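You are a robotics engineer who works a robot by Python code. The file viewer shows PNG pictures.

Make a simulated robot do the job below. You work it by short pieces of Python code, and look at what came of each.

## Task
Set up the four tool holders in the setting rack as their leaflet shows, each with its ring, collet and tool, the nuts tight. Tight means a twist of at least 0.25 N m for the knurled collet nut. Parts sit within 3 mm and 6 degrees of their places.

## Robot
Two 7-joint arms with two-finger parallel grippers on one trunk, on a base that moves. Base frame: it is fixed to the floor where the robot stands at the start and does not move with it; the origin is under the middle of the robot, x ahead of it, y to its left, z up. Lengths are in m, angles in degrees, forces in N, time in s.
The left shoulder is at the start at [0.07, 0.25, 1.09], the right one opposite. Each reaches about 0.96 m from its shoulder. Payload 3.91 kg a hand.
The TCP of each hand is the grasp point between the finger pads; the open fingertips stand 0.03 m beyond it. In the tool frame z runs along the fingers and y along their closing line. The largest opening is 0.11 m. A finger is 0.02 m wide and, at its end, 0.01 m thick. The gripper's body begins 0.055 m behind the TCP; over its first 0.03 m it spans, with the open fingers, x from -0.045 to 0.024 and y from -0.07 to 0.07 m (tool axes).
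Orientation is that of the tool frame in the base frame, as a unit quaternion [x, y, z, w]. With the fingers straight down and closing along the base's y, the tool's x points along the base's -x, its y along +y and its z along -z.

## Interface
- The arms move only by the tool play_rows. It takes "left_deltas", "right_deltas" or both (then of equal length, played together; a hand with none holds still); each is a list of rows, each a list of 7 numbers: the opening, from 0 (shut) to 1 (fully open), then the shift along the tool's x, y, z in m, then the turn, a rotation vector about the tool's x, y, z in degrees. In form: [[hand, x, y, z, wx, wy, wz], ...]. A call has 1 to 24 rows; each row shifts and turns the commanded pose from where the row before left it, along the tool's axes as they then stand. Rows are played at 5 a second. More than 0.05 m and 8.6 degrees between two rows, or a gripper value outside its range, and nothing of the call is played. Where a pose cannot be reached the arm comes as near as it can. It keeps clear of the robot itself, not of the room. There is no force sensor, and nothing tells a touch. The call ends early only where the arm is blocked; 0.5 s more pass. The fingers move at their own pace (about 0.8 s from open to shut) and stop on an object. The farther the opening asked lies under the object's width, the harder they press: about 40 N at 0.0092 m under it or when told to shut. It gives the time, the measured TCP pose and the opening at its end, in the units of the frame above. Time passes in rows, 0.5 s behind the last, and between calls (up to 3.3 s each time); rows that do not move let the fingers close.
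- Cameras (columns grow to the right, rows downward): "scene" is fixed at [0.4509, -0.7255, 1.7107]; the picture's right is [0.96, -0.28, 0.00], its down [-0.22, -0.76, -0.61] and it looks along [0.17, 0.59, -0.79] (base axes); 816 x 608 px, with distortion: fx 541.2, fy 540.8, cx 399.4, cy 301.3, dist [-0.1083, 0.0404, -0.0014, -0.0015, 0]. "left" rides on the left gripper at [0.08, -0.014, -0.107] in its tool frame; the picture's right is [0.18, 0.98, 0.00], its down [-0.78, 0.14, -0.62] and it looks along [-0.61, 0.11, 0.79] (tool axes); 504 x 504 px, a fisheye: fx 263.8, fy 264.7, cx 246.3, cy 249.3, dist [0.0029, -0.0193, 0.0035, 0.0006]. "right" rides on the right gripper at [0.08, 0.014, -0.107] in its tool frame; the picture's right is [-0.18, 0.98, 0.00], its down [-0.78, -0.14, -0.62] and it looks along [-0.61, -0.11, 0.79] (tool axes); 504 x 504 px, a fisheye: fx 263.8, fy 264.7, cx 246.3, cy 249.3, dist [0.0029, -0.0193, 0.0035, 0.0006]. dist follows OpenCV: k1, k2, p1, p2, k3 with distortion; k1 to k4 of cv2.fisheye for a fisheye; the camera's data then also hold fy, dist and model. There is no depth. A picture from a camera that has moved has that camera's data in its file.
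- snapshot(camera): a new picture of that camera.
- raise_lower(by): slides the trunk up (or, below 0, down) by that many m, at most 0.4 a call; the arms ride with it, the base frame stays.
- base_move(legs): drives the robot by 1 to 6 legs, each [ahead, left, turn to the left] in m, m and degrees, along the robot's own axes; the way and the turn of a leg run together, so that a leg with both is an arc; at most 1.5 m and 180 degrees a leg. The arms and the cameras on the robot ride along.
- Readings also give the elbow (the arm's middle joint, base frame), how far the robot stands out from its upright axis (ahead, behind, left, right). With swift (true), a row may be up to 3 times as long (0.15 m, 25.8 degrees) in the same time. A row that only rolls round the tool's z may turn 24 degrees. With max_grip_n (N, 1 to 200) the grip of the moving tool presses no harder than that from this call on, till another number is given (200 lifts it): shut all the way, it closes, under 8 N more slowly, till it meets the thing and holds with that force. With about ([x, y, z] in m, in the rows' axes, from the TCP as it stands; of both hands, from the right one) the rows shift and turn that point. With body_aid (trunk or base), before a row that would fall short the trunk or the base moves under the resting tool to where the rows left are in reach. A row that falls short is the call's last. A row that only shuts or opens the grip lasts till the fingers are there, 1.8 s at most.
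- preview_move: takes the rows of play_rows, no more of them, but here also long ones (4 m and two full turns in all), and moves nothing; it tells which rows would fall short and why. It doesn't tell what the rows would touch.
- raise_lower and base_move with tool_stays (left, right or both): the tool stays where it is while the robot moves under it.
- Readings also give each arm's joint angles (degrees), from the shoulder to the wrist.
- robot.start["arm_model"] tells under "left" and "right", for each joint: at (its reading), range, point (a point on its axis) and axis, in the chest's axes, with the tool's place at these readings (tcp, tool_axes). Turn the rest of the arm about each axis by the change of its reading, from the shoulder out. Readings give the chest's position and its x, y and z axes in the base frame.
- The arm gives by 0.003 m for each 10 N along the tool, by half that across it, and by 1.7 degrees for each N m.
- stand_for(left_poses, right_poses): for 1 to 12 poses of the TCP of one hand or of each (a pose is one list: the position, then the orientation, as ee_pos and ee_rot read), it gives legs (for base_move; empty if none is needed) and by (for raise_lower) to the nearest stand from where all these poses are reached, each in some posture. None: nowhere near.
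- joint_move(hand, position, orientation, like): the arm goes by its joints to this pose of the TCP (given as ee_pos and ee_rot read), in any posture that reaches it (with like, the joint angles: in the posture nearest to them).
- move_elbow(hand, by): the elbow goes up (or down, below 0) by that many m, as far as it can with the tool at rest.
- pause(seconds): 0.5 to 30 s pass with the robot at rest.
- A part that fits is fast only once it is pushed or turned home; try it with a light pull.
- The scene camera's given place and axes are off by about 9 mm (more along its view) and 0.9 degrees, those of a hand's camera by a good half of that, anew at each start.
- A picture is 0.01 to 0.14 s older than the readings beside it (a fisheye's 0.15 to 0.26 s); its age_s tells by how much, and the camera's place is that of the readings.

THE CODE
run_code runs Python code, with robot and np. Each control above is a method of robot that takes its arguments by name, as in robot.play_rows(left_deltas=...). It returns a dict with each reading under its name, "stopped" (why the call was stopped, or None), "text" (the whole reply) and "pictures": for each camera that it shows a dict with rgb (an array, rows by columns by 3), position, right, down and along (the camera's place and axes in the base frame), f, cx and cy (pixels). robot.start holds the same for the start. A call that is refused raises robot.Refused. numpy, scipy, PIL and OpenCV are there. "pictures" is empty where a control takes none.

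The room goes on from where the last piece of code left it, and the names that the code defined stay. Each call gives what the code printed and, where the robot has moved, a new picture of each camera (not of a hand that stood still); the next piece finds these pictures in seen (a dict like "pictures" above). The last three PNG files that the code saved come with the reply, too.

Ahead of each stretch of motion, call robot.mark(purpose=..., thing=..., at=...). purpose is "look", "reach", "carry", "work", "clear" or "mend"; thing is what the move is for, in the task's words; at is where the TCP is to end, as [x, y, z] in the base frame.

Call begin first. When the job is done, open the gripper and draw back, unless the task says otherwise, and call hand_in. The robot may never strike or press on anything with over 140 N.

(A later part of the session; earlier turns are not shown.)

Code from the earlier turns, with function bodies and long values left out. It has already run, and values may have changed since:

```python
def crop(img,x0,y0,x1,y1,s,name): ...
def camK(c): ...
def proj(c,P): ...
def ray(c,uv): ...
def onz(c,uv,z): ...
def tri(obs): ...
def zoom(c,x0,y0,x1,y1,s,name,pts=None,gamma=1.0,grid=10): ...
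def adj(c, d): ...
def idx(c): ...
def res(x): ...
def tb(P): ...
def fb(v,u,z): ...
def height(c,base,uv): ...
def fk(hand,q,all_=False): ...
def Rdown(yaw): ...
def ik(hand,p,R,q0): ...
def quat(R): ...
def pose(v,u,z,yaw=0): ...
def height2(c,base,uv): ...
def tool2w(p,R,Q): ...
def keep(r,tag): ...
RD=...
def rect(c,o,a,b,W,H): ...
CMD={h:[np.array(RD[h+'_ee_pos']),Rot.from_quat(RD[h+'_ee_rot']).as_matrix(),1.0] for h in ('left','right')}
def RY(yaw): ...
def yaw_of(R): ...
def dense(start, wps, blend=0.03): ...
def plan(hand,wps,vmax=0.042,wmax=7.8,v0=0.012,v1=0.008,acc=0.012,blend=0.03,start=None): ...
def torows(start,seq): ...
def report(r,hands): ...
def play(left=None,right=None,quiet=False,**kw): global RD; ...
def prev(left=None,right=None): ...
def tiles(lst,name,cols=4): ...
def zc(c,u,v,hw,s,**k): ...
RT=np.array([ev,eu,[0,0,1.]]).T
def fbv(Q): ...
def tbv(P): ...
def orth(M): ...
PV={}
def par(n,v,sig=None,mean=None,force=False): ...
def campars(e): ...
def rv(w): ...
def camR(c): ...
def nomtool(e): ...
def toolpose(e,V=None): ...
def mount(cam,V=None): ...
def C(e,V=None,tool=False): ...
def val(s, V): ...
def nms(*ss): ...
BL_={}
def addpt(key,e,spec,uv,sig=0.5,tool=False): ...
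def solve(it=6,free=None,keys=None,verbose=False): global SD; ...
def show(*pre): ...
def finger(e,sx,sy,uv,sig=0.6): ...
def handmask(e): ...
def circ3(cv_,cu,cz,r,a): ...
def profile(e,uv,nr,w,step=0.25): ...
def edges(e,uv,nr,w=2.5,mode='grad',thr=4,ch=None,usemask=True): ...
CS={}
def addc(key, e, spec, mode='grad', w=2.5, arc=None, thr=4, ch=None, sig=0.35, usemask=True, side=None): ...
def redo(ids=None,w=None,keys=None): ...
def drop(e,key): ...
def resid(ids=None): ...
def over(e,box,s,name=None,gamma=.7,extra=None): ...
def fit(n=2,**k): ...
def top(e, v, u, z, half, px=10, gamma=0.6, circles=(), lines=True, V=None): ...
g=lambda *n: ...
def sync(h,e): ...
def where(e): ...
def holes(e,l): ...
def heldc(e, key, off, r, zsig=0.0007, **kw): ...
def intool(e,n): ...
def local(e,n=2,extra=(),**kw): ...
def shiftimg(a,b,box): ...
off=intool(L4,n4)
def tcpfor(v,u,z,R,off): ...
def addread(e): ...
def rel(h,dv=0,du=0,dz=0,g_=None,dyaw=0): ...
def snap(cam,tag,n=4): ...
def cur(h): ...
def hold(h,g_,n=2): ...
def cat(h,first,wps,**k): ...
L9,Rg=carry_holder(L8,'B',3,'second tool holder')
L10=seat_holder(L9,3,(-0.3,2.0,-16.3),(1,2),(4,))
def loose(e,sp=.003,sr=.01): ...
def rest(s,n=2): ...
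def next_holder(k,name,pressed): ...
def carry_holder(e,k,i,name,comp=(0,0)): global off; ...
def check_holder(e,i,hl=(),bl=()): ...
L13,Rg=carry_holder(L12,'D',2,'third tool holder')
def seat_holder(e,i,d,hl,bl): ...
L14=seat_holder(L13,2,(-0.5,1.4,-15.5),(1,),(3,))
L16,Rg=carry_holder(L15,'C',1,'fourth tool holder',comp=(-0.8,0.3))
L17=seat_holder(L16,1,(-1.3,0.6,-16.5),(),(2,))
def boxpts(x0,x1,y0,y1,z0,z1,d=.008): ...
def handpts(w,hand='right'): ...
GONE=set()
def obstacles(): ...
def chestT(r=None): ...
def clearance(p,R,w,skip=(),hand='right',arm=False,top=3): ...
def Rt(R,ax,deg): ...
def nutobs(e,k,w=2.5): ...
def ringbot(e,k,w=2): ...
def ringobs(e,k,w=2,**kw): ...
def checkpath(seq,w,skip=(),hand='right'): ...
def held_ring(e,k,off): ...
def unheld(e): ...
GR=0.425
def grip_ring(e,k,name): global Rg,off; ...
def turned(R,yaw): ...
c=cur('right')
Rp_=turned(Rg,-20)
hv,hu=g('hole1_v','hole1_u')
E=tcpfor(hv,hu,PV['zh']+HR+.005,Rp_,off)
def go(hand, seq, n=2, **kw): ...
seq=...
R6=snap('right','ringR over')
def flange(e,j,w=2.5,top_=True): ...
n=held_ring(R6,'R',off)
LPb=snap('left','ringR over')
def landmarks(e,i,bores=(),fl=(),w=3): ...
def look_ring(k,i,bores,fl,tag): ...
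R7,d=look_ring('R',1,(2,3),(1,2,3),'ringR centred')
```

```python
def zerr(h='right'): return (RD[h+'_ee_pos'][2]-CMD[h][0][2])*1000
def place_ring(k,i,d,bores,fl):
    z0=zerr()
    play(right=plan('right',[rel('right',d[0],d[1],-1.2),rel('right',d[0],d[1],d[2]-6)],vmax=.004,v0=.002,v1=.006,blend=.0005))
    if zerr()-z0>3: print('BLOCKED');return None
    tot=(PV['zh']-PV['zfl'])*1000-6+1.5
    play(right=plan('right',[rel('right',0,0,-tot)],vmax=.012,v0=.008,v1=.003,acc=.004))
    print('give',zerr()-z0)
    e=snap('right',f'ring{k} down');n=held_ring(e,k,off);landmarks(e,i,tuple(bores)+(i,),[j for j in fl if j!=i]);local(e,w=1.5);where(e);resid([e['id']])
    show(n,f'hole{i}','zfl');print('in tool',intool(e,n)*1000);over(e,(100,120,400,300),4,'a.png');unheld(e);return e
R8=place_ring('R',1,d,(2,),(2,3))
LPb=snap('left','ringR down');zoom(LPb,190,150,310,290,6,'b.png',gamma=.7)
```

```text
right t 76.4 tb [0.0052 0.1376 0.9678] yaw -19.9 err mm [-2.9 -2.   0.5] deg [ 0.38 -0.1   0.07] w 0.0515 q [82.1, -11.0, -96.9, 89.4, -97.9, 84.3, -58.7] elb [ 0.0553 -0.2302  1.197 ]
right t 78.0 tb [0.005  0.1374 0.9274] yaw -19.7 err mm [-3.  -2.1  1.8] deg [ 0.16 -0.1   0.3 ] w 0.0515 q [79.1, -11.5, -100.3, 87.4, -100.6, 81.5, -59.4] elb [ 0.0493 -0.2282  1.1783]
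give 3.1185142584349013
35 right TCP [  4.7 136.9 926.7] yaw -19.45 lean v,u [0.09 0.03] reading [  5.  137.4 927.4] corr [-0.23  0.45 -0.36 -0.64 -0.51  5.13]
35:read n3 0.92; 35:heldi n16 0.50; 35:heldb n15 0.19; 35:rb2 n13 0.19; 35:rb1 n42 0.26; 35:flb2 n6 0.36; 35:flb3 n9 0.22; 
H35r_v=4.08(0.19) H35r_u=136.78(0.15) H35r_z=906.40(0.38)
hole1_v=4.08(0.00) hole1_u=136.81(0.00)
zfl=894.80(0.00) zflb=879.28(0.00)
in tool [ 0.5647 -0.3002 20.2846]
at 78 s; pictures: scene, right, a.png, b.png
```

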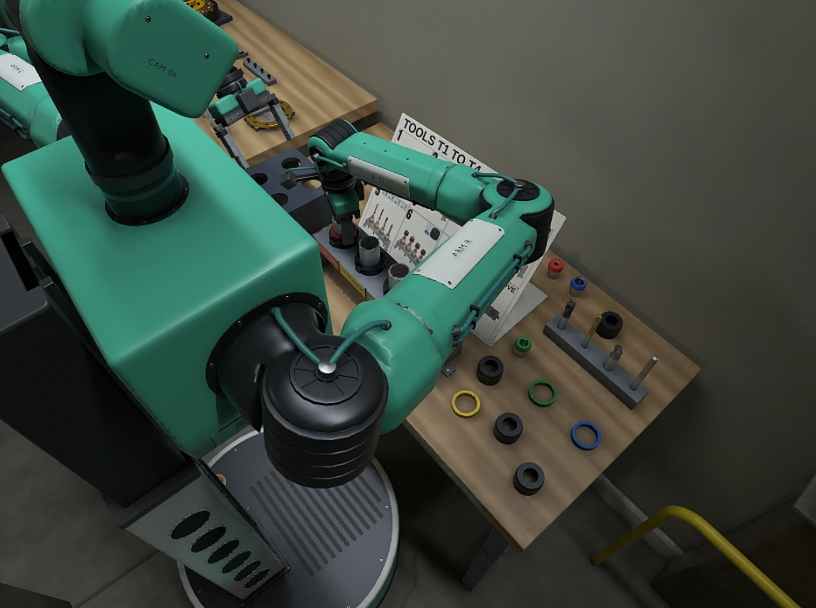

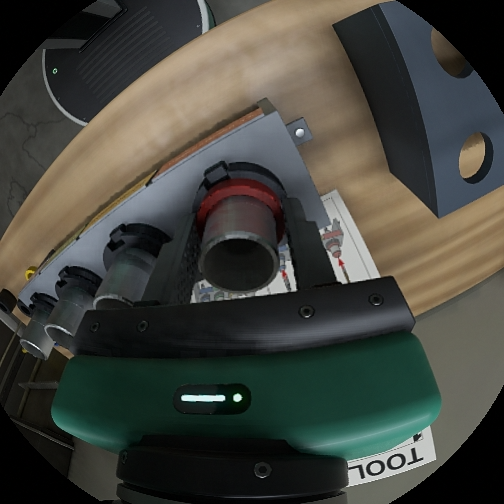

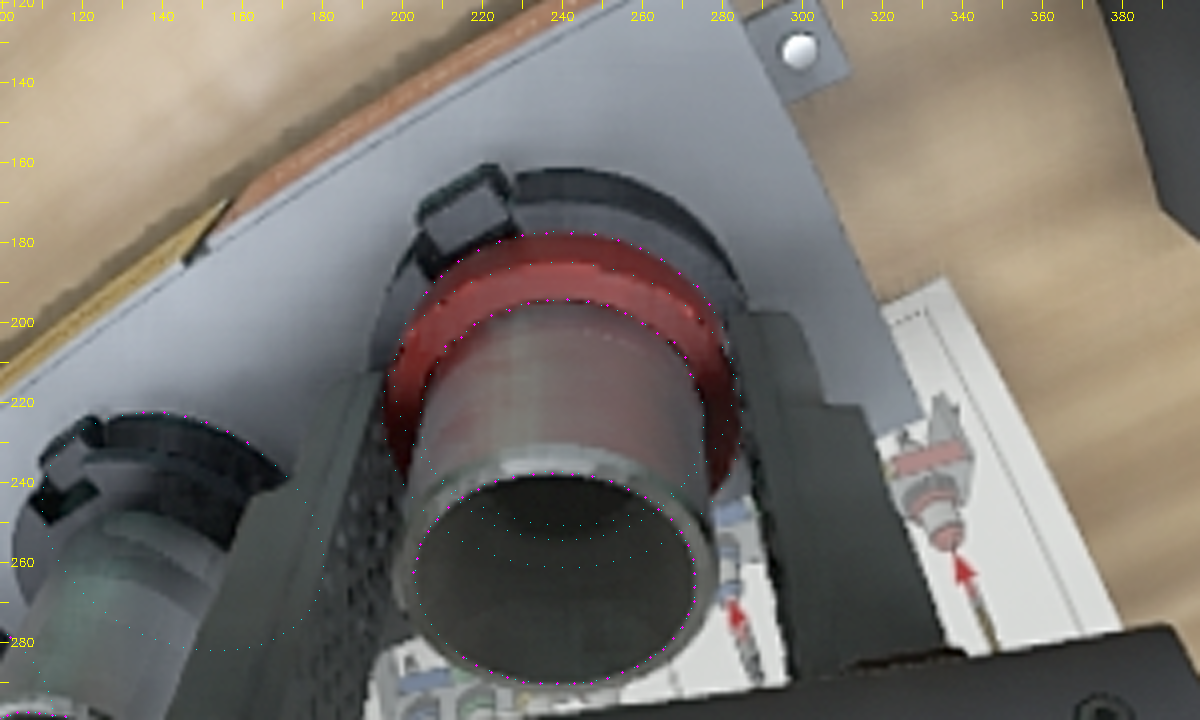

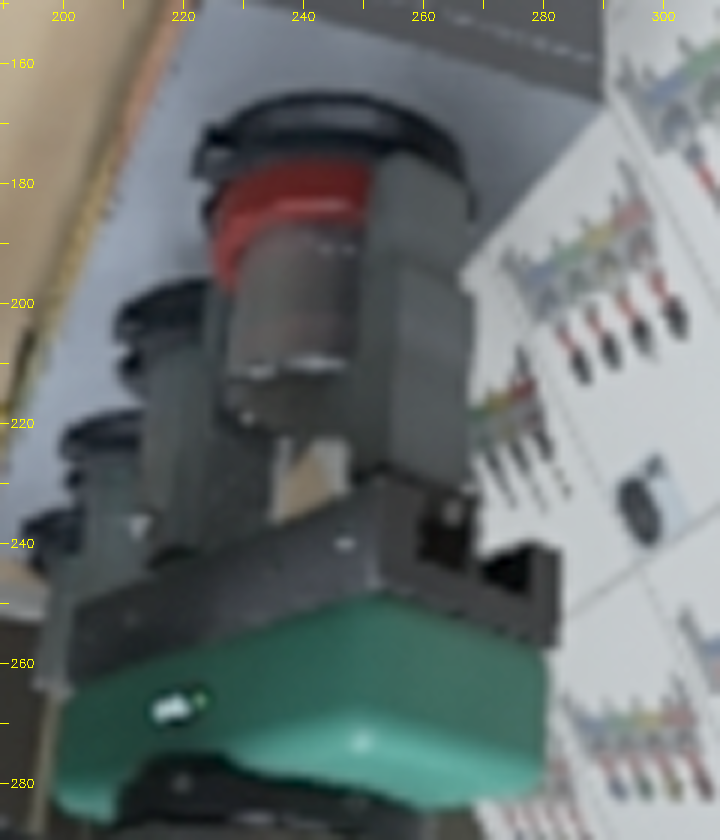

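```python
BIAS=[(fb(.323,-.43,.811),np.zeros(3)),(fb(.27,-.42,1.08),RT@np.array([0,-.5,.9])/1000),(fb(0,-.21,1.28),RT@np.array([-1.5,-.5,0])/1000),(fb(.004,.137,.975),RT@np.array([-3,-2.3,-.8])/1000)]
def bias(p):
    P=np.array([b[0] for b in BIAS]);B=np.array([b[1] for b in BIAS]);w=1/(np.linalg.norm(P-p,axis=1)**2+.03**2)**1.5
    return (w@B)/w.sum()
def aim(p): return p-bias(p)
def learn(e): BIAS.append((CMD['right'][0].copy(),toolpose(e)[0]-CMD['right'][0]));print('bias',np.round(RT.T@BIAS[-1][1]*1000,1))
def release_and_reach(gopen,wps,thing,name,lift,dz=2,skip=(),w=.07,**kw):
    c=cur('right');R=CMD['right'][1];g0=CMD['right'][2]
    robot.mark(purpose='clear',thing=thing,at=list(fb(c[0],c[1],lift)))
    first=[rel('right',dz=dz,g_=gopen),rel('right',dz=dz+.5,g_=gopen)]
    k=dict(vmax=.048,wmax=8.3,v0=.008,v1=.005,acc=.012);k.update(kw)
    seq=plan('right',[(fb(c[0],c[1],lift),R,gopen)]+wps,start=first[-1],**k)
    cl=checkpath(seq[3:],w,skip=skip);print('rows',len(seq),'clearance',cl);assert cl[0]>=5
    play(right=first,quiet=True)
    robot.mark(purpose='reach',thing=name,at=list(seq[-1][0]))
    return go('right',seq)
def look_pre_ring(k,nuts=(),rings=()):
    e=snap('right',f'ring{k} pre');ringobs(e,k,w=6);ringbot(e,k,5)
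    for i in nuts: nutobs(e,f'nut{i}',4)
    for j in rings: ringobs(e,j,w=4)
    local(e,w=2);where(e);resid([e['id']]);show('ring'+k);learn(e);over(e,(60,40,420,300),3,'a.png');return e
v_,u_=g('ringY_v','ringY_u');G=aim(fb(v_,u_,.8135))
release_and_reach(.62,[(np.r_[G[:2],1.01],RY(-20),.65,.05),(G,RY(-20),.65)],'red ring','yellow ring',1.01,skip=('ringY','holder1'),w=.072)
R9=look_pre_ring('Y',nuts=(2,))
```

```text
rows 18 clearance (14, 'body', 'rack', 13)
right t 82.9 tb [-0.0275 -0.2721  0.8123] yaw -19.4 err mm [-1.9 -1.5 -1.2] deg [ 0.12 -0.11  0.64] w 0.0709 q [68.1, 48.7, -110.7, 125.0, -125.5, 70.0, -74.6] elb [-0.0736 -0.6142  1.1399]
37 right TCP [ -27.4 -272.8  813.3] yaw -19.45 lean v,u [ 0.14 -0.05] reading [ -27.5 -272.1  812.3] corr [-0.44 -1.18 -0.67 -0.9   0.25 -0.01]
37:read n3 0.90; 37:ringYo n20 0.21; 37:ringYi n16 0.38; 37:ringYb n14 0.13; 
ringY_v=-26.47(0.00) ringY_u=-271.35(0.00)
bias [-1.9 -2.1 -0.2]
at 83 s; pictures: scene, right, a.png
```

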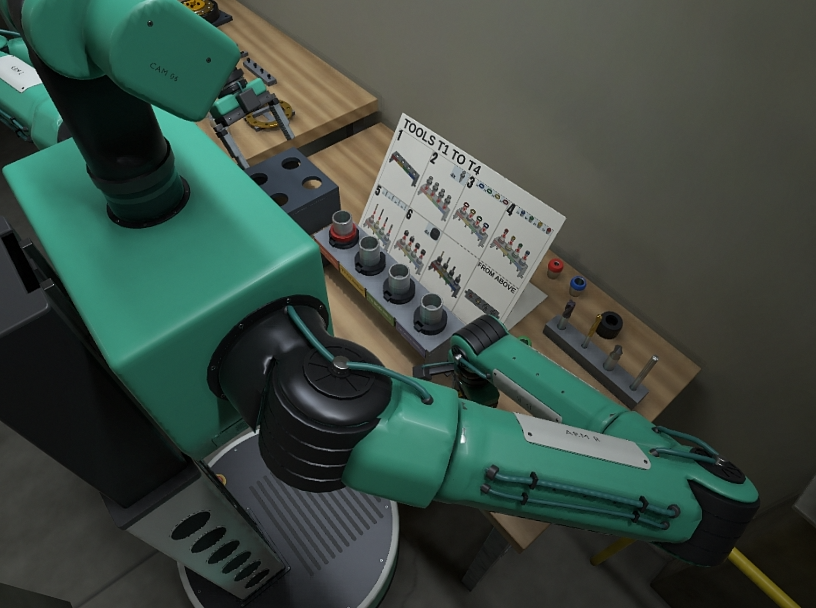

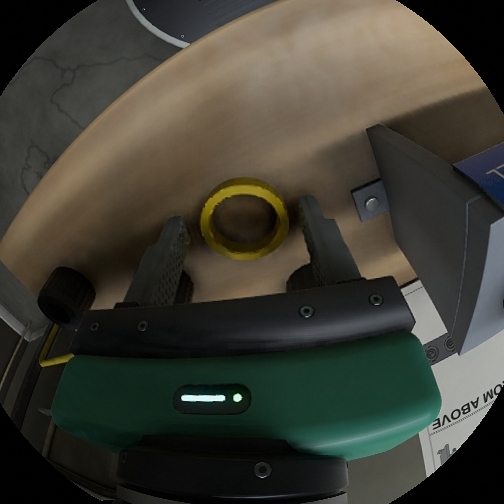

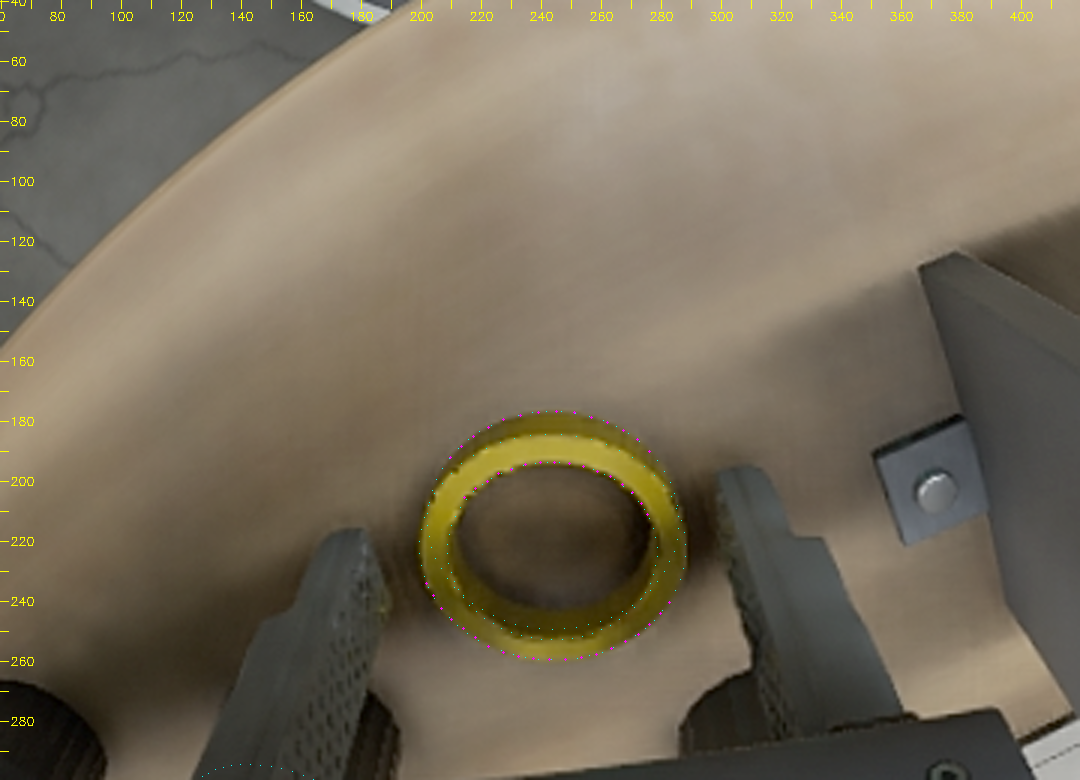

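```python
def grip_ring(e,k,name,zg=.8117):
    global off,Rg,Rm
    p,Rm=toolpose(e);dP=fb(*g(f'ring{k}_v',f'ring{k}_u'),zg)-p;P=CMD['right'][0]+dP;Rg=CMD['right'][1]
    robot.mark(purpose='reach',thing=name,at=list(p+dP))
    r=play(right=[(P,Rg,.58),(P,Rg,.5),(P,Rg,GR),(P,Rg,GR),(P,Rg,GR)])
    assert .05<r['right_gripper_width']<.056
    e2=snap('right',f'ring{k} gripped');n=held_ring(e2,k,(0,0,zg-PV['zring']));local(e2,w=2);off=intool(e2,n);print('off',off*1000);resid([e2['id']]);unheld(e2)
    GONE.add('ring'+k);return e2
def carry_ring(k,i,name,yaw=-20,via=()):
    c=cur('right');Rp_=turned(Rg,yaw);HR=PV['zring']-PV['zt']
    E=aim(tcpfor(*g(f'hole{i}_v',f'hole{i}_u'),PV['zh']+HR+.0035,Rp_,off))
    seq=plan('right',[(fb(c[0],c[1],1.01),Rg,GR,.04)]+list(via)+[(np.r_[E[:2],1.01],Rp_,GR,.02),(E,Rp_,GR)],vmax=.048,wmax=8.3,v0=.008,v1=.004,acc=.012)
    cl=checkpath(seq[:-3],.053);print(len(seq),cl);assert cl[0]>=8
    robot.mark(purpose='carry',thing=name,at=list(tcpfor(*g(f'hole{i}_v',f'hole{i}_u'),.905,Rp_,off)))
    go('right',seq)
grip_ring(R9,'Y','yellow ring');carry_ring('Y',2,'yellow ring')
R10,d=look_ring('Y',2,(1,3,4),(2,3,4),'ringY over');learn(R10)
```

```text
right t 84.1 tb [-0.0267 -0.2705  0.81  ] yaw -19.6 err mm [-2.1 -1.2 -1.9] deg [-0.11 -0.23  0.41] w 0.052 q [68.0, 48.2, -110.6, 124.6, -125.3, 70.0, -74.6] elb [-0.0717 -0.6122  1.1378]
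off [ 0.471  -0.2907 21.1705]
38:read n3 0.37; 38:heldo n16 0.27; 38:heldi n16 0.15; 38:heldb n14 0.24; 
15 (12, 'body', 'rack', 0)
right t 87.6 tb [0.0037 0.0488 0.9767] yaw -19.5 err mm [-2.5 -0.4 -0.7] deg [-0.11 -0.23  0.53] w 0.052 q [84.2, 1.4, -96.5, 104.4, -97.5, 85.1, -56.5] elb [ 0.071  -0.3156  1.2043]
39 right TCP [  3.1  47.8 976.7] yaw -19.62 lean v,u [ 0.47 -0.17] reading [  3.7  48.8 976.7] corr [ 0.11 -0.13 -0.64  0.32 -6.15  0.23]
39:read n3 0.21; 39:heldo n16 0.41; 39:heldi n16 0.57; 39:heldb n15 0.09; 39:rb1 n48 0.76; 39:rb3 n23 0.22; 39:rb4 n23 0.55; 39:flb2 n14 0.26; 39:flt2 n8 0.60; 39:flb3 n9 0.12; 39:flb4 n11 0.26; 39:ro2 n6 0.74; 
in tool [ 0.5863 -0.3466 21.0409]
to go (ring bottom to rim) [ 0.1411 -0.6996 -3.6542]
bias [-3.1 -1.5 -0.7]
at 88 s; pictures: scene, right, a.png
```

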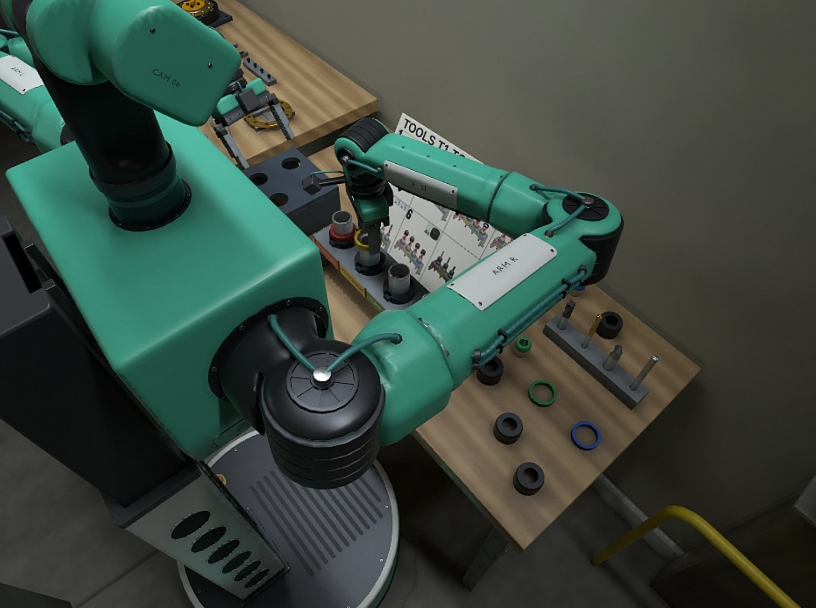

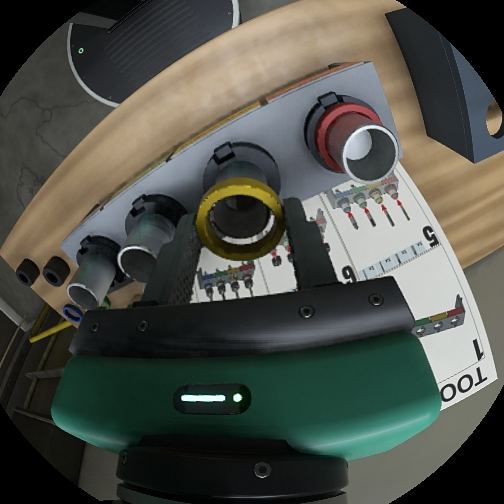

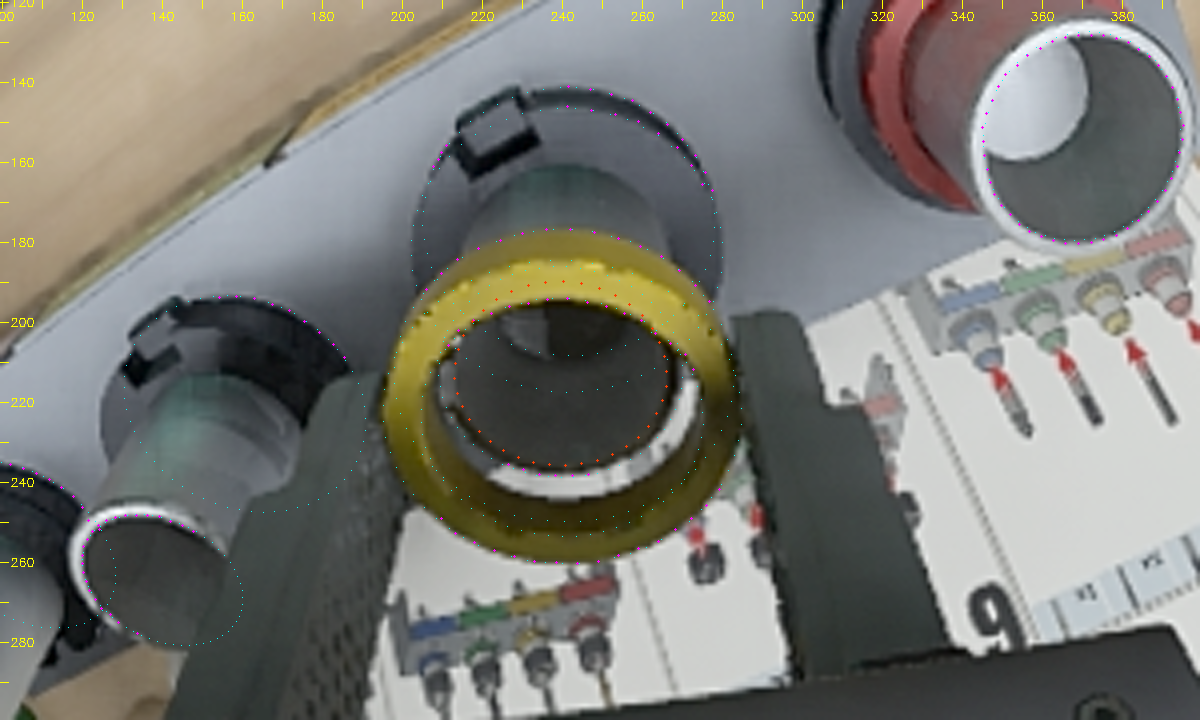

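```python
R11=place_ring('Y',2,d,(1,3),(3,4))
```

```text
right t 88.5 tb [0.0042 0.0469 0.9666] yaw -19.6 err mm [-2.2 -1.6 -1.1] deg [-0.23 -0.12  0.41] w 0.052 q [83.6, 1.4, -97.3, 104.1, -98.3, 84.5, -56.6] elb [ 0.0673 -0.3182  1.1983]
right t 90.0 tb [0.0039 0.0472 0.927 ] yaw -19.6 err mm [-2.5 -1.4  1. ] deg [ 0.   -0.11  0.41] w 0.052 q [80.5, 1.2, -100.5, 102.4, -101.9, 81.7, -57.2] elb [ 0.0644 -0.3171  1.1788]
give 1.7276572163711368
40 right TCP [  4.   46.7 926.8] yaw -19.36 lean v,u [ 0.01 -0.05] reading [  3.9  47.2 927. ] corr [-0.12 -0.1  -0.36 -2.37 -0.19  1.66]
40:read n3 0.33; 40:heldi n16 0.42; 40:heldb n15 0.20; 40:rb1 n48 0.27; 40:rb3 n14 0.17; 40:rb2 n35 0.21; 40:flb3 n6 0.29; 40:flb4 n10 0.20; 
H40r_v=3.18(0.17) H40r_u=46.72(0.13) H40r_z=906.14(0.37)
hole2_v=2.79(0.00) hole2_u=46.87(0.00)
zfl=894.80(0.00) zflb=879.28(0.00)
in tool [ 0.7564 -0.2436 20.6989]
at 90 s; pictures: scene, right, a.png
```

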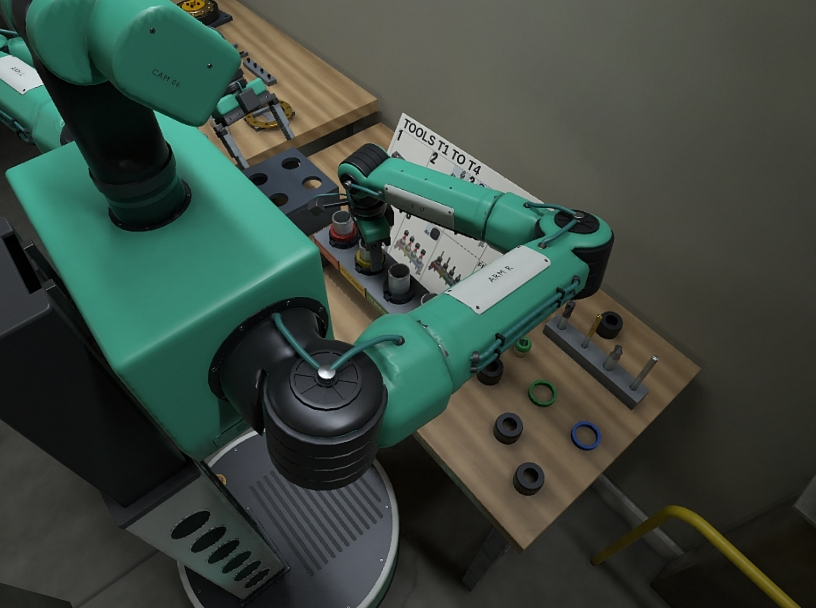

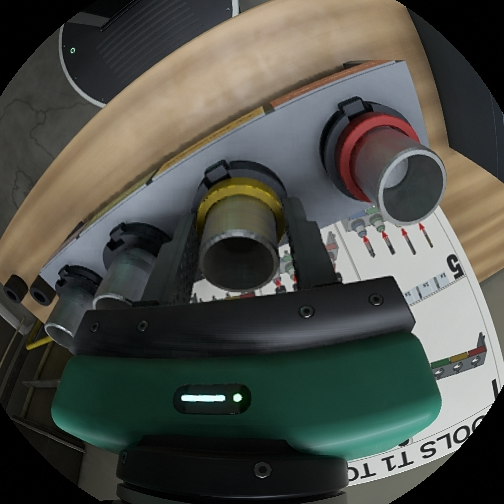

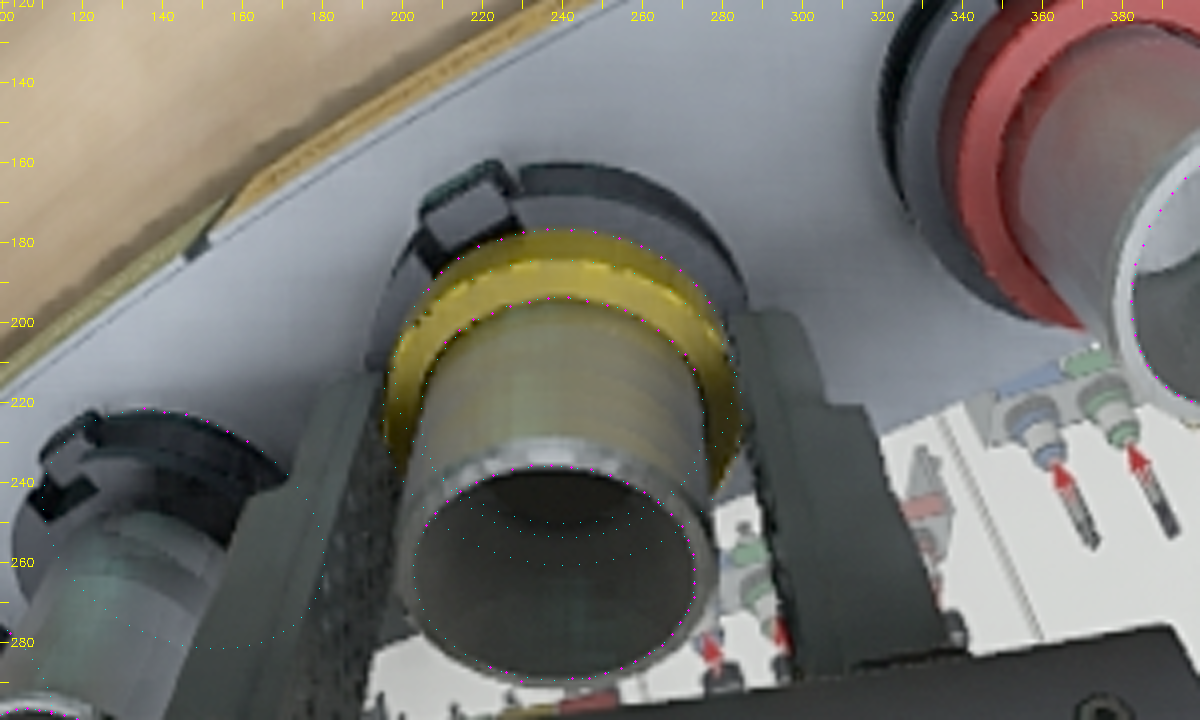

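```python
v_,u_=g('ringG_v','ringG_u');G=aim(fb(v_,u_,.8138))
release_and_reach(.62,[(fb(.02,-.2,1.01),RY(-20),.65,.08),(np.r_[G[:2],.95],RY(-20),.65,.05),(G,RY(-20),.65)],'yellow ring','green ring',1.01,dz=1,skip=('ringG','holder2'),w=.072)
R12=look_pre_ring('G',nuts=(2,1),rings=('B',))
```

```text
rows 17 clearance (25, 'finger', 'colG', 12)
right t 94.7 tb [ 0.1015 -0.3493  0.8132] yaw -19.6 err mm [-1.2 -0.5 -0.7] deg [ 0.   -0.23  0.41] w 0.0713 q [71.9, 52.5, -104.9, 106.6, -110.7, 65.6, -100.1] elb [-0.0854 -0.632   1.159 ]
41 right TCP [ 101.9 -351.   813.5] yaw -19.60 lean v,u [ 0.51 -0.2 ] reading [ 101.5 -349.3  813.2] corr [ 0.74 -1.47  0.49 -2.17 -4.73 -1.7 ]
41:read n3 1.58; 41:ringGo n20 0.28; 41:ringGi n16 0.40; 41:ringGb n16 0.31; 41:nut2o n16 0.25; 41:nut2i n48 0.61; 41:nut1o n17 0.11; 41:nut1i n48 0.39; 41:ringBo n10 0.30; 41:ringBi n8 0.35; 
ringG_v=101.21(0.00) ringG_u=-350.32(0.00)
bias [-0.8 -2.3 -0.5]
at 95 s; pictures: scene, right, a.png
```

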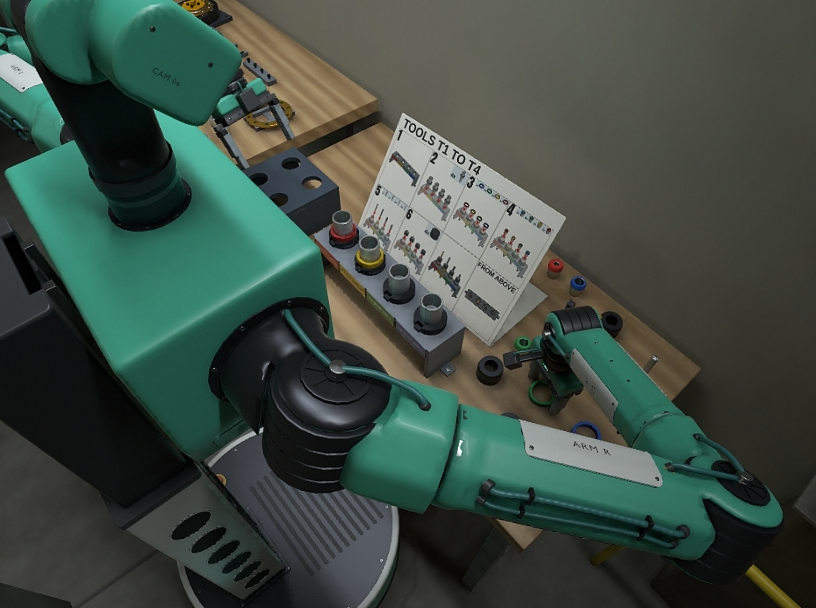

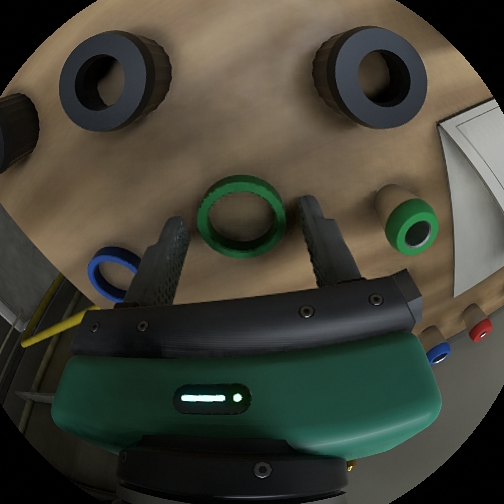

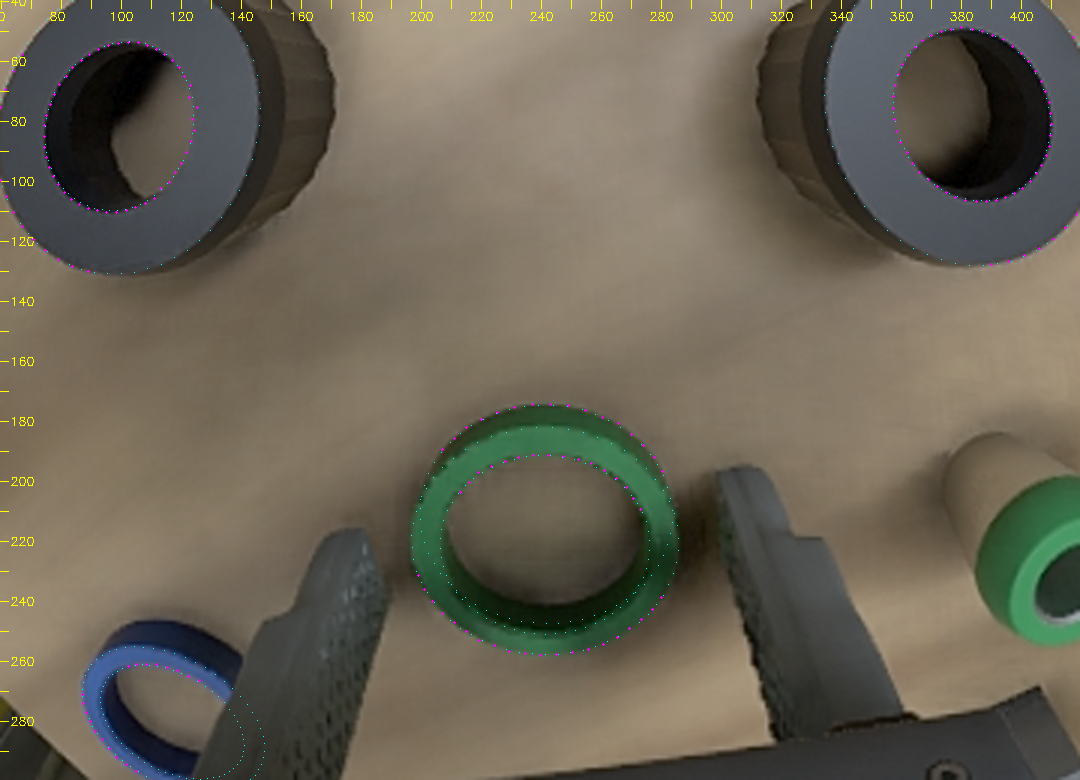

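```python
grip_ring(R12,'G','green ring',zg=.812);carry_ring('G',3,'green ring')
R13,d=look_ring('G',3,(1,2,4),(3,4),'ringG over');learn(R13)
```

```text
right t 96.7 tb [ 0.1024 -0.3496  0.8115] yaw -19.6 err mm [ 0.5 -1.5 -1. ] deg [ 0.   -0.11  0.41] w 0.0512 q [71.7, 52.3, -104.9, 106.4, -110.8, 65.6, -99.9] elb [-0.0839 -0.6331  1.16  ]
off [ 0.7637 -0.311  21.5509]
42:read n3 0.16; 42:heldo n16 0.15; 42:heldi n16 0.27; 42:heldb n14 0.32; 
15 (34, 'finger', 'colG', 0)
right t 100.4 tb [ 0.0044 -0.0417  0.9763] yaw -19.6 err mm [-1.3 -0.2 -1.4] deg [-0.11 -0.12  0.41] w 0.0512 q [85.2, 14.6, -97.6, 116.3, -98.3, 84.2, -57.7] elb [ 0.0627 -0.4081  1.2075]
43 right TCP [  3.8 -42.3 975.8] yaw -19.55 lean v,u [0.31 0.  ] reading [  4.4 -41.7 976.3] corr [-1.22  0.15 -0.38  2.56 -2.32  0.05]
43:read n3 0.69; 43:heldo n11 0.30; 43:heldi n16 0.41; 43:heldb n13 0.18; 43:rb1 n21 0.29; 43:rb2 n47 0.36; 43:rb4 n24 0.51; 43:flb3 n14 0.42; 43:flt3 n8 0.44; 43:flb4 n9 0.20; 43:ro3 n6 0.49; 
in tool [ 0.6053 -0.1559 21.9928]
to go (ring bottom to rim) [-1.3956 -0.8968 -1.8744]
bias [-1.9 -0.8 -1.9]
at 100 s; pictures: scene, right, a.png
```

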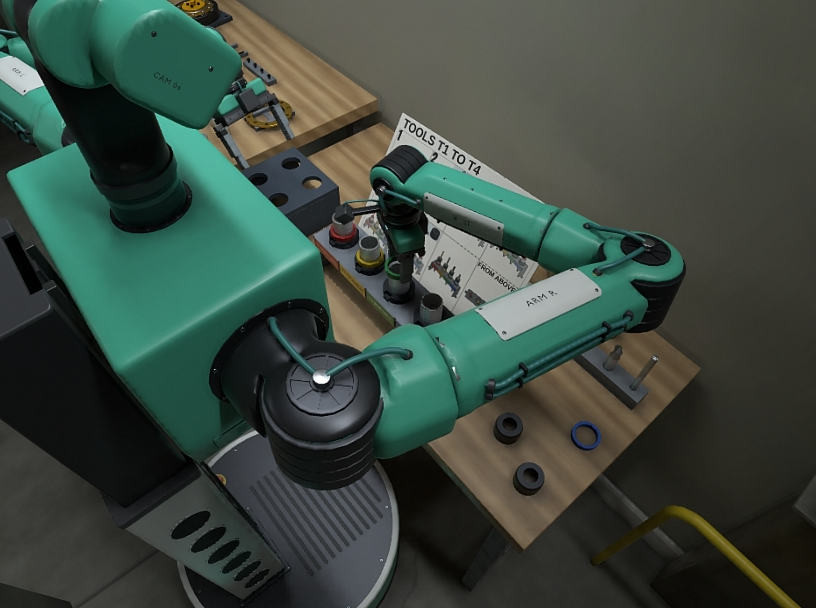

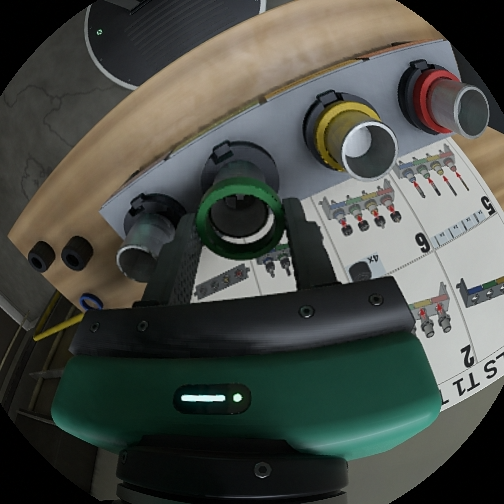

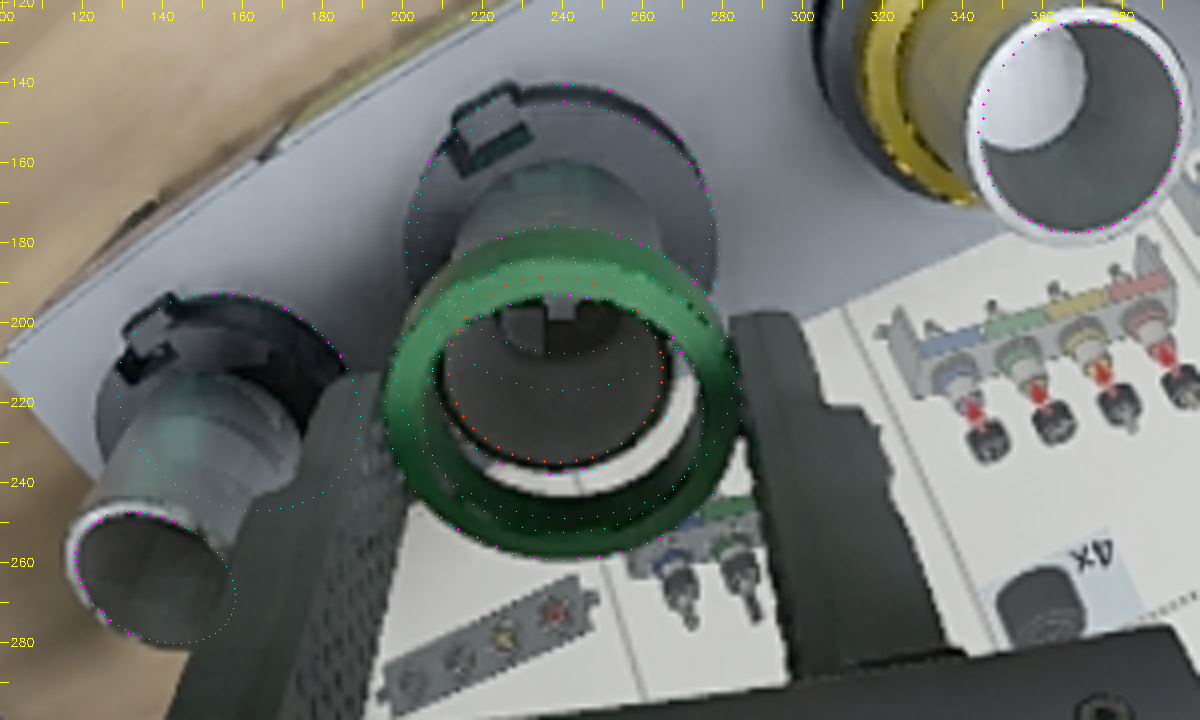

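```python
def place_ring(k,i,d,bores,fl):
    z0=zerr();dz1=min(0,d[2]+2.2)
    first=[rel('right',d[0],d[1],dz1)]
    play(right=first+plan('right',[rel('right',d[0],d[1],d[2]-6)],vmax=.004,v0=.002,v1=.006,start=first[-1]))
    if zerr()-z0>3: print('BLOCKED');return None
    tot=(PV['zh']-PV['zfl'])*1000-6+1.5
    play(right=plan('right',[rel('right',0,0,-tot)],vmax=.012,v0=.008,v1=.003,acc=.004))
    print('give',zerr()-z0)
    e=snap('right',f'ring{k} down');n=held_ring(e,k,off);landmarks(e,i,tuple(bores)+(i,),[j for j in fl if j!=i]);local(e,w=1.5);where(e);resid([e['id']])
    show(n,f'hole{i}','zfl');print('in tool',intool(e,n)*1000);over(e,(100,120,400,300),4,'a.png');unheld(e);return e
R14=place_ring('G',3,d,(2,4),(4,))
```

```text
right t 101.6 tb [ 0.0027 -0.0431  0.9688] yaw -19.6 err mm [-1.5 -0.7 -1. ] deg [-0.11 -0.12  0.41] w 0.0512 q [84.6, 14.6, -98.2, 116.4, -99.3, 83.8, -57.5] elb [ 0.0612 -0.4079  1.2037]
right t 102.9 tb [ 0.0024 -0.045   0.9281] yaw -19.6 err mm [-1.9 -2.6  0. ] deg [ 0.   -0.23  0.41] w 0.0512 q [80.8, 14.3, -102.0, 114.5, -104.6, 80.9, -57.9] elb [ 0.056  -0.4061  1.1829]
give 1.4478357666202202
44 right TCP [  3.5 -43.3 928.6] yaw -19.32 lean v,u [0.11 0.03] reading [  2.4 -45.  928.1] corr [ 0.72 -0.25  1.24 -0.52  1.5   2.3 ]
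44:read n3 0.71; 44:heldi n16 0.53; 44:heldb n15 0.22; 44:rb2 n25 0.84; 44:rb4 n6 0.87; 44:rb3 n27 0.69; 
H44r_v=3.01(0.19) H44r_u=-43.52(0.14) H44r_z=905.64(0.38)
hole3_v=1.87(0.00) hole3_u=-43.13(0.00)
zfl=894.80(0.00) zflb=879.28(0.00)
in tool [ 0.4126 -0.3898 22.9398]
at 103 s; pictures: scene, right, a.png
```

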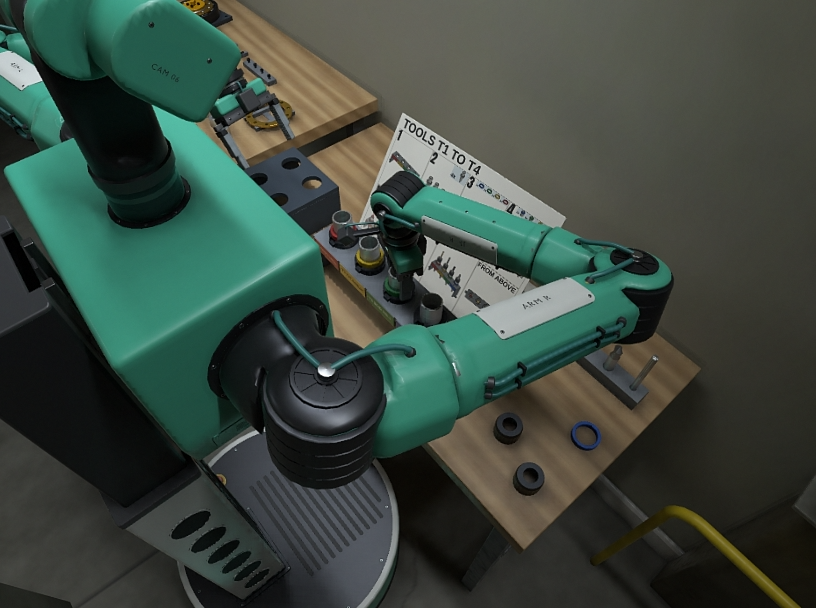

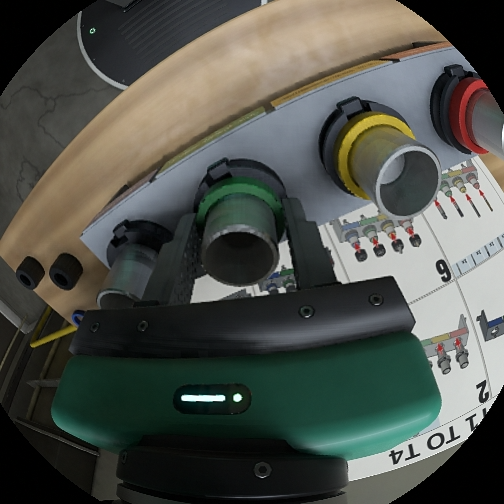

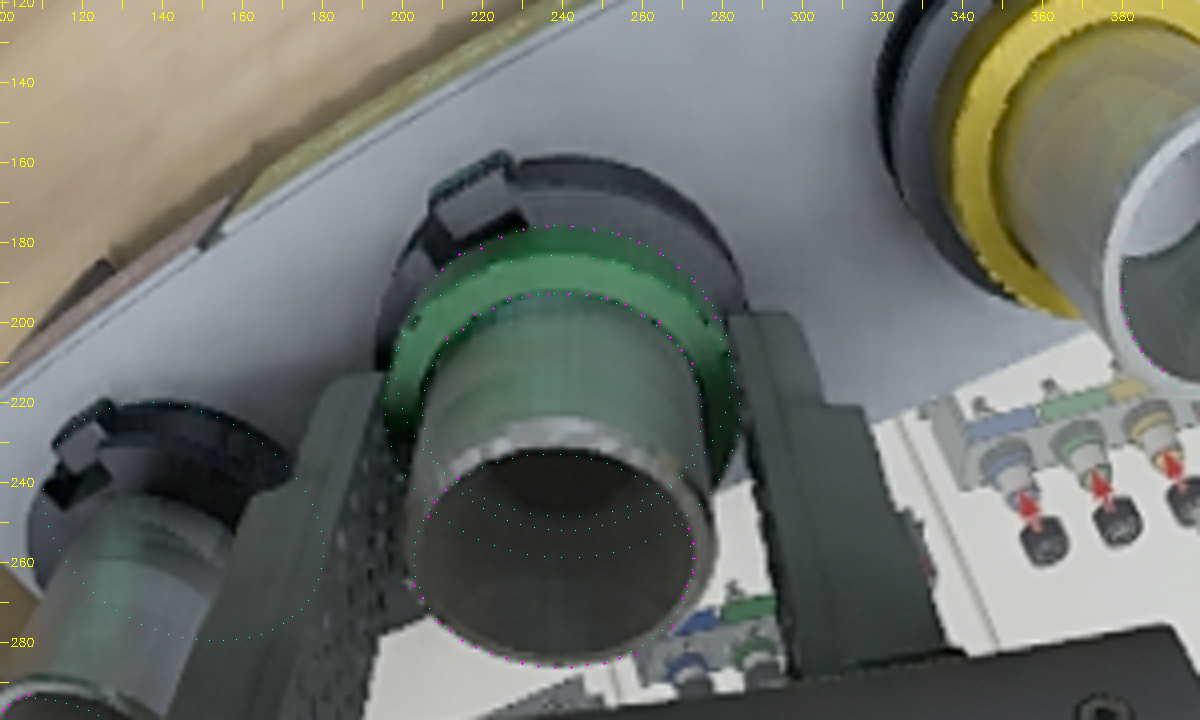

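```python
for k in list(BL_):
    if k[0]==R14['id']: BL_.pop(k);CS.pop(k,None)
v_,u_=g('ringB_v','ringB_u');G=aim(fb(v_,u_,.8138))
release_and_reach(.62,[(fb(.02,-.22,1.01),RY(-20),.65,.08),(np.r_[G[:2],.93],RY(-20),.65,.05),(G,RY(-20),.65)],'green ring','blue ring',1.01,dz=0,skip=('ringB','holder3'),w=.072)
R15=look_pre_ring('B',nuts=(2,3))
```

```text
rows 17 clearance (39, 'finger', 'holder4', 2)
right t 107.6 tb [ 0.0977 -0.4607  0.8127] yaw -19.7 err mm [ 0.  -1.8 -1.5] deg [ 0.23 -0.22  0.3 ] w 0.0718 q [74.2, 63.7, -108.1, 104.0, -106.7, 60.5, -114.2] elb [-0.1436 -0.6751  1.1904]
45 right TCP [  98.3 -460.8  812.9] yaw -19.67 lean v,u [ 0.42 -0.01] reading [  97.7 -460.7  812.7] corr [ 0.25 -0.89  0.15 -0.5   0.28  0.04]
45:read n3 0.29; 45:ringBo n20 0.23; 45:ringBi n16 0.28; 45:ringBb n16 0.14; 
ringB_v=96.84(0.00) ringB_u=-460.85(0.00)
bias [ 0.7 -1.9 -1.3]
at 108 s; pictures: scene, right, a.png
```

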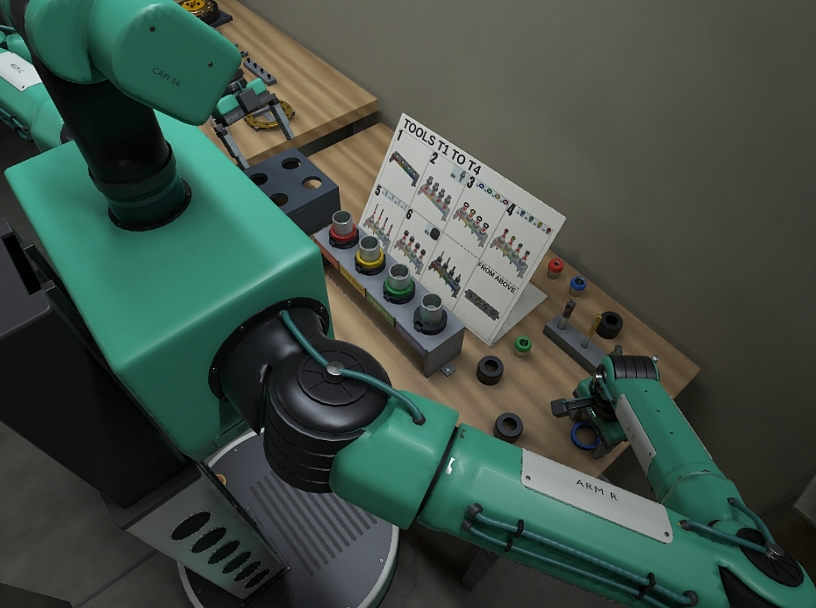

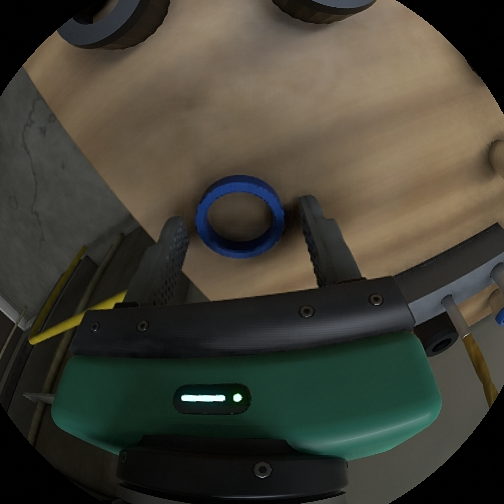

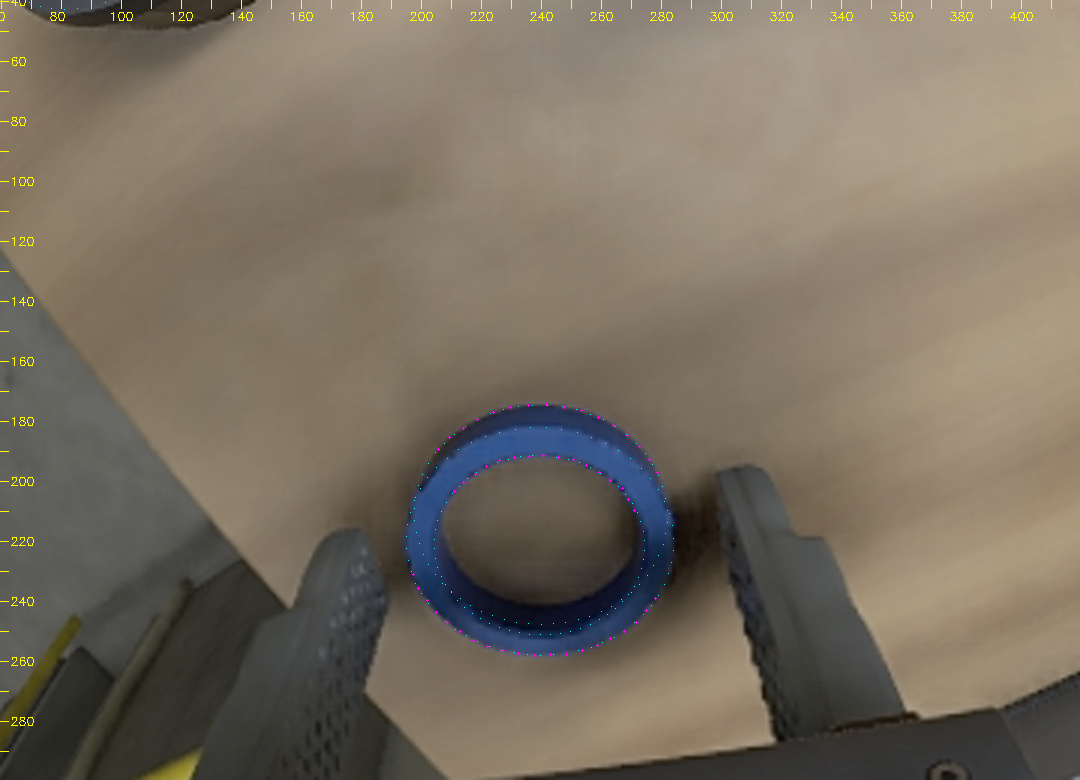

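```python
grip_ring(R15,'B','blue ring',zg=.8117);carry_ring('B',4,'blue ring')
R16,d=look_ring('B',4,(2,3),(4,),'ringB over');learn(R16)
```

```text
right t 108.7 tb [ 0.0963 -0.461   0.8128] yaw -19.7 err mm [ 0.2 -2.1 -0.2] deg [ 0.23 -0.22  0.3 ] w 0.0518 q [74.1, 63.8, -108.2, 104.1, -106.8, 60.4, -114.2] elb [-0.1412 -0.6796  1.1917]
off [ 0.1632 -0.2024 21.5103]
46:read n3 1.03; 46:heldo n16 0.21; 46:heldi n16 0.22; 46:heldb n15 0.19; 
15 (40, 'finger', 'holder4', 11)
right t 112.4 tb [ 0.0016 -0.1324  0.9756] yaw -19.7 err mm [-1.2 -0.6 -2.9] deg [ 0.12 -0.23  0.3 ] w 0.0518 q [84.8, 28.6, -99.2, 125.7, -101.0, 83.3, -61.8] elb [ 0.0315 -0.501   1.2163]
47 right TCP [   0.7 -132.   975.8] yaw -19.68 lean v,u [ 0.14 -0.12] reading [   1.6 -132.4  975.6] corr [-1.48  1.63 -0.03 -2.24  1.5  -0.35]
47:read n3 0.34; 47:heldo n16 0.46; 47:heldi n16 0.24; 47:heldb n14 0.22; 47:rb2 n22 0.22; 47:rb3 n47 0.41; 47:flb4 n14 0.39; 47:flt4 n8 0.50; 47:ro4 n6 0.42; 
in tool [ 0.0045 -0.3053 21.946 ]
to go (ring bottom to rim) [-0.0036 -0.7311 -1.9175]
bias [-2.1 -0.1 -2.6]
at 112 s; pictures: scene, right, a.png
```

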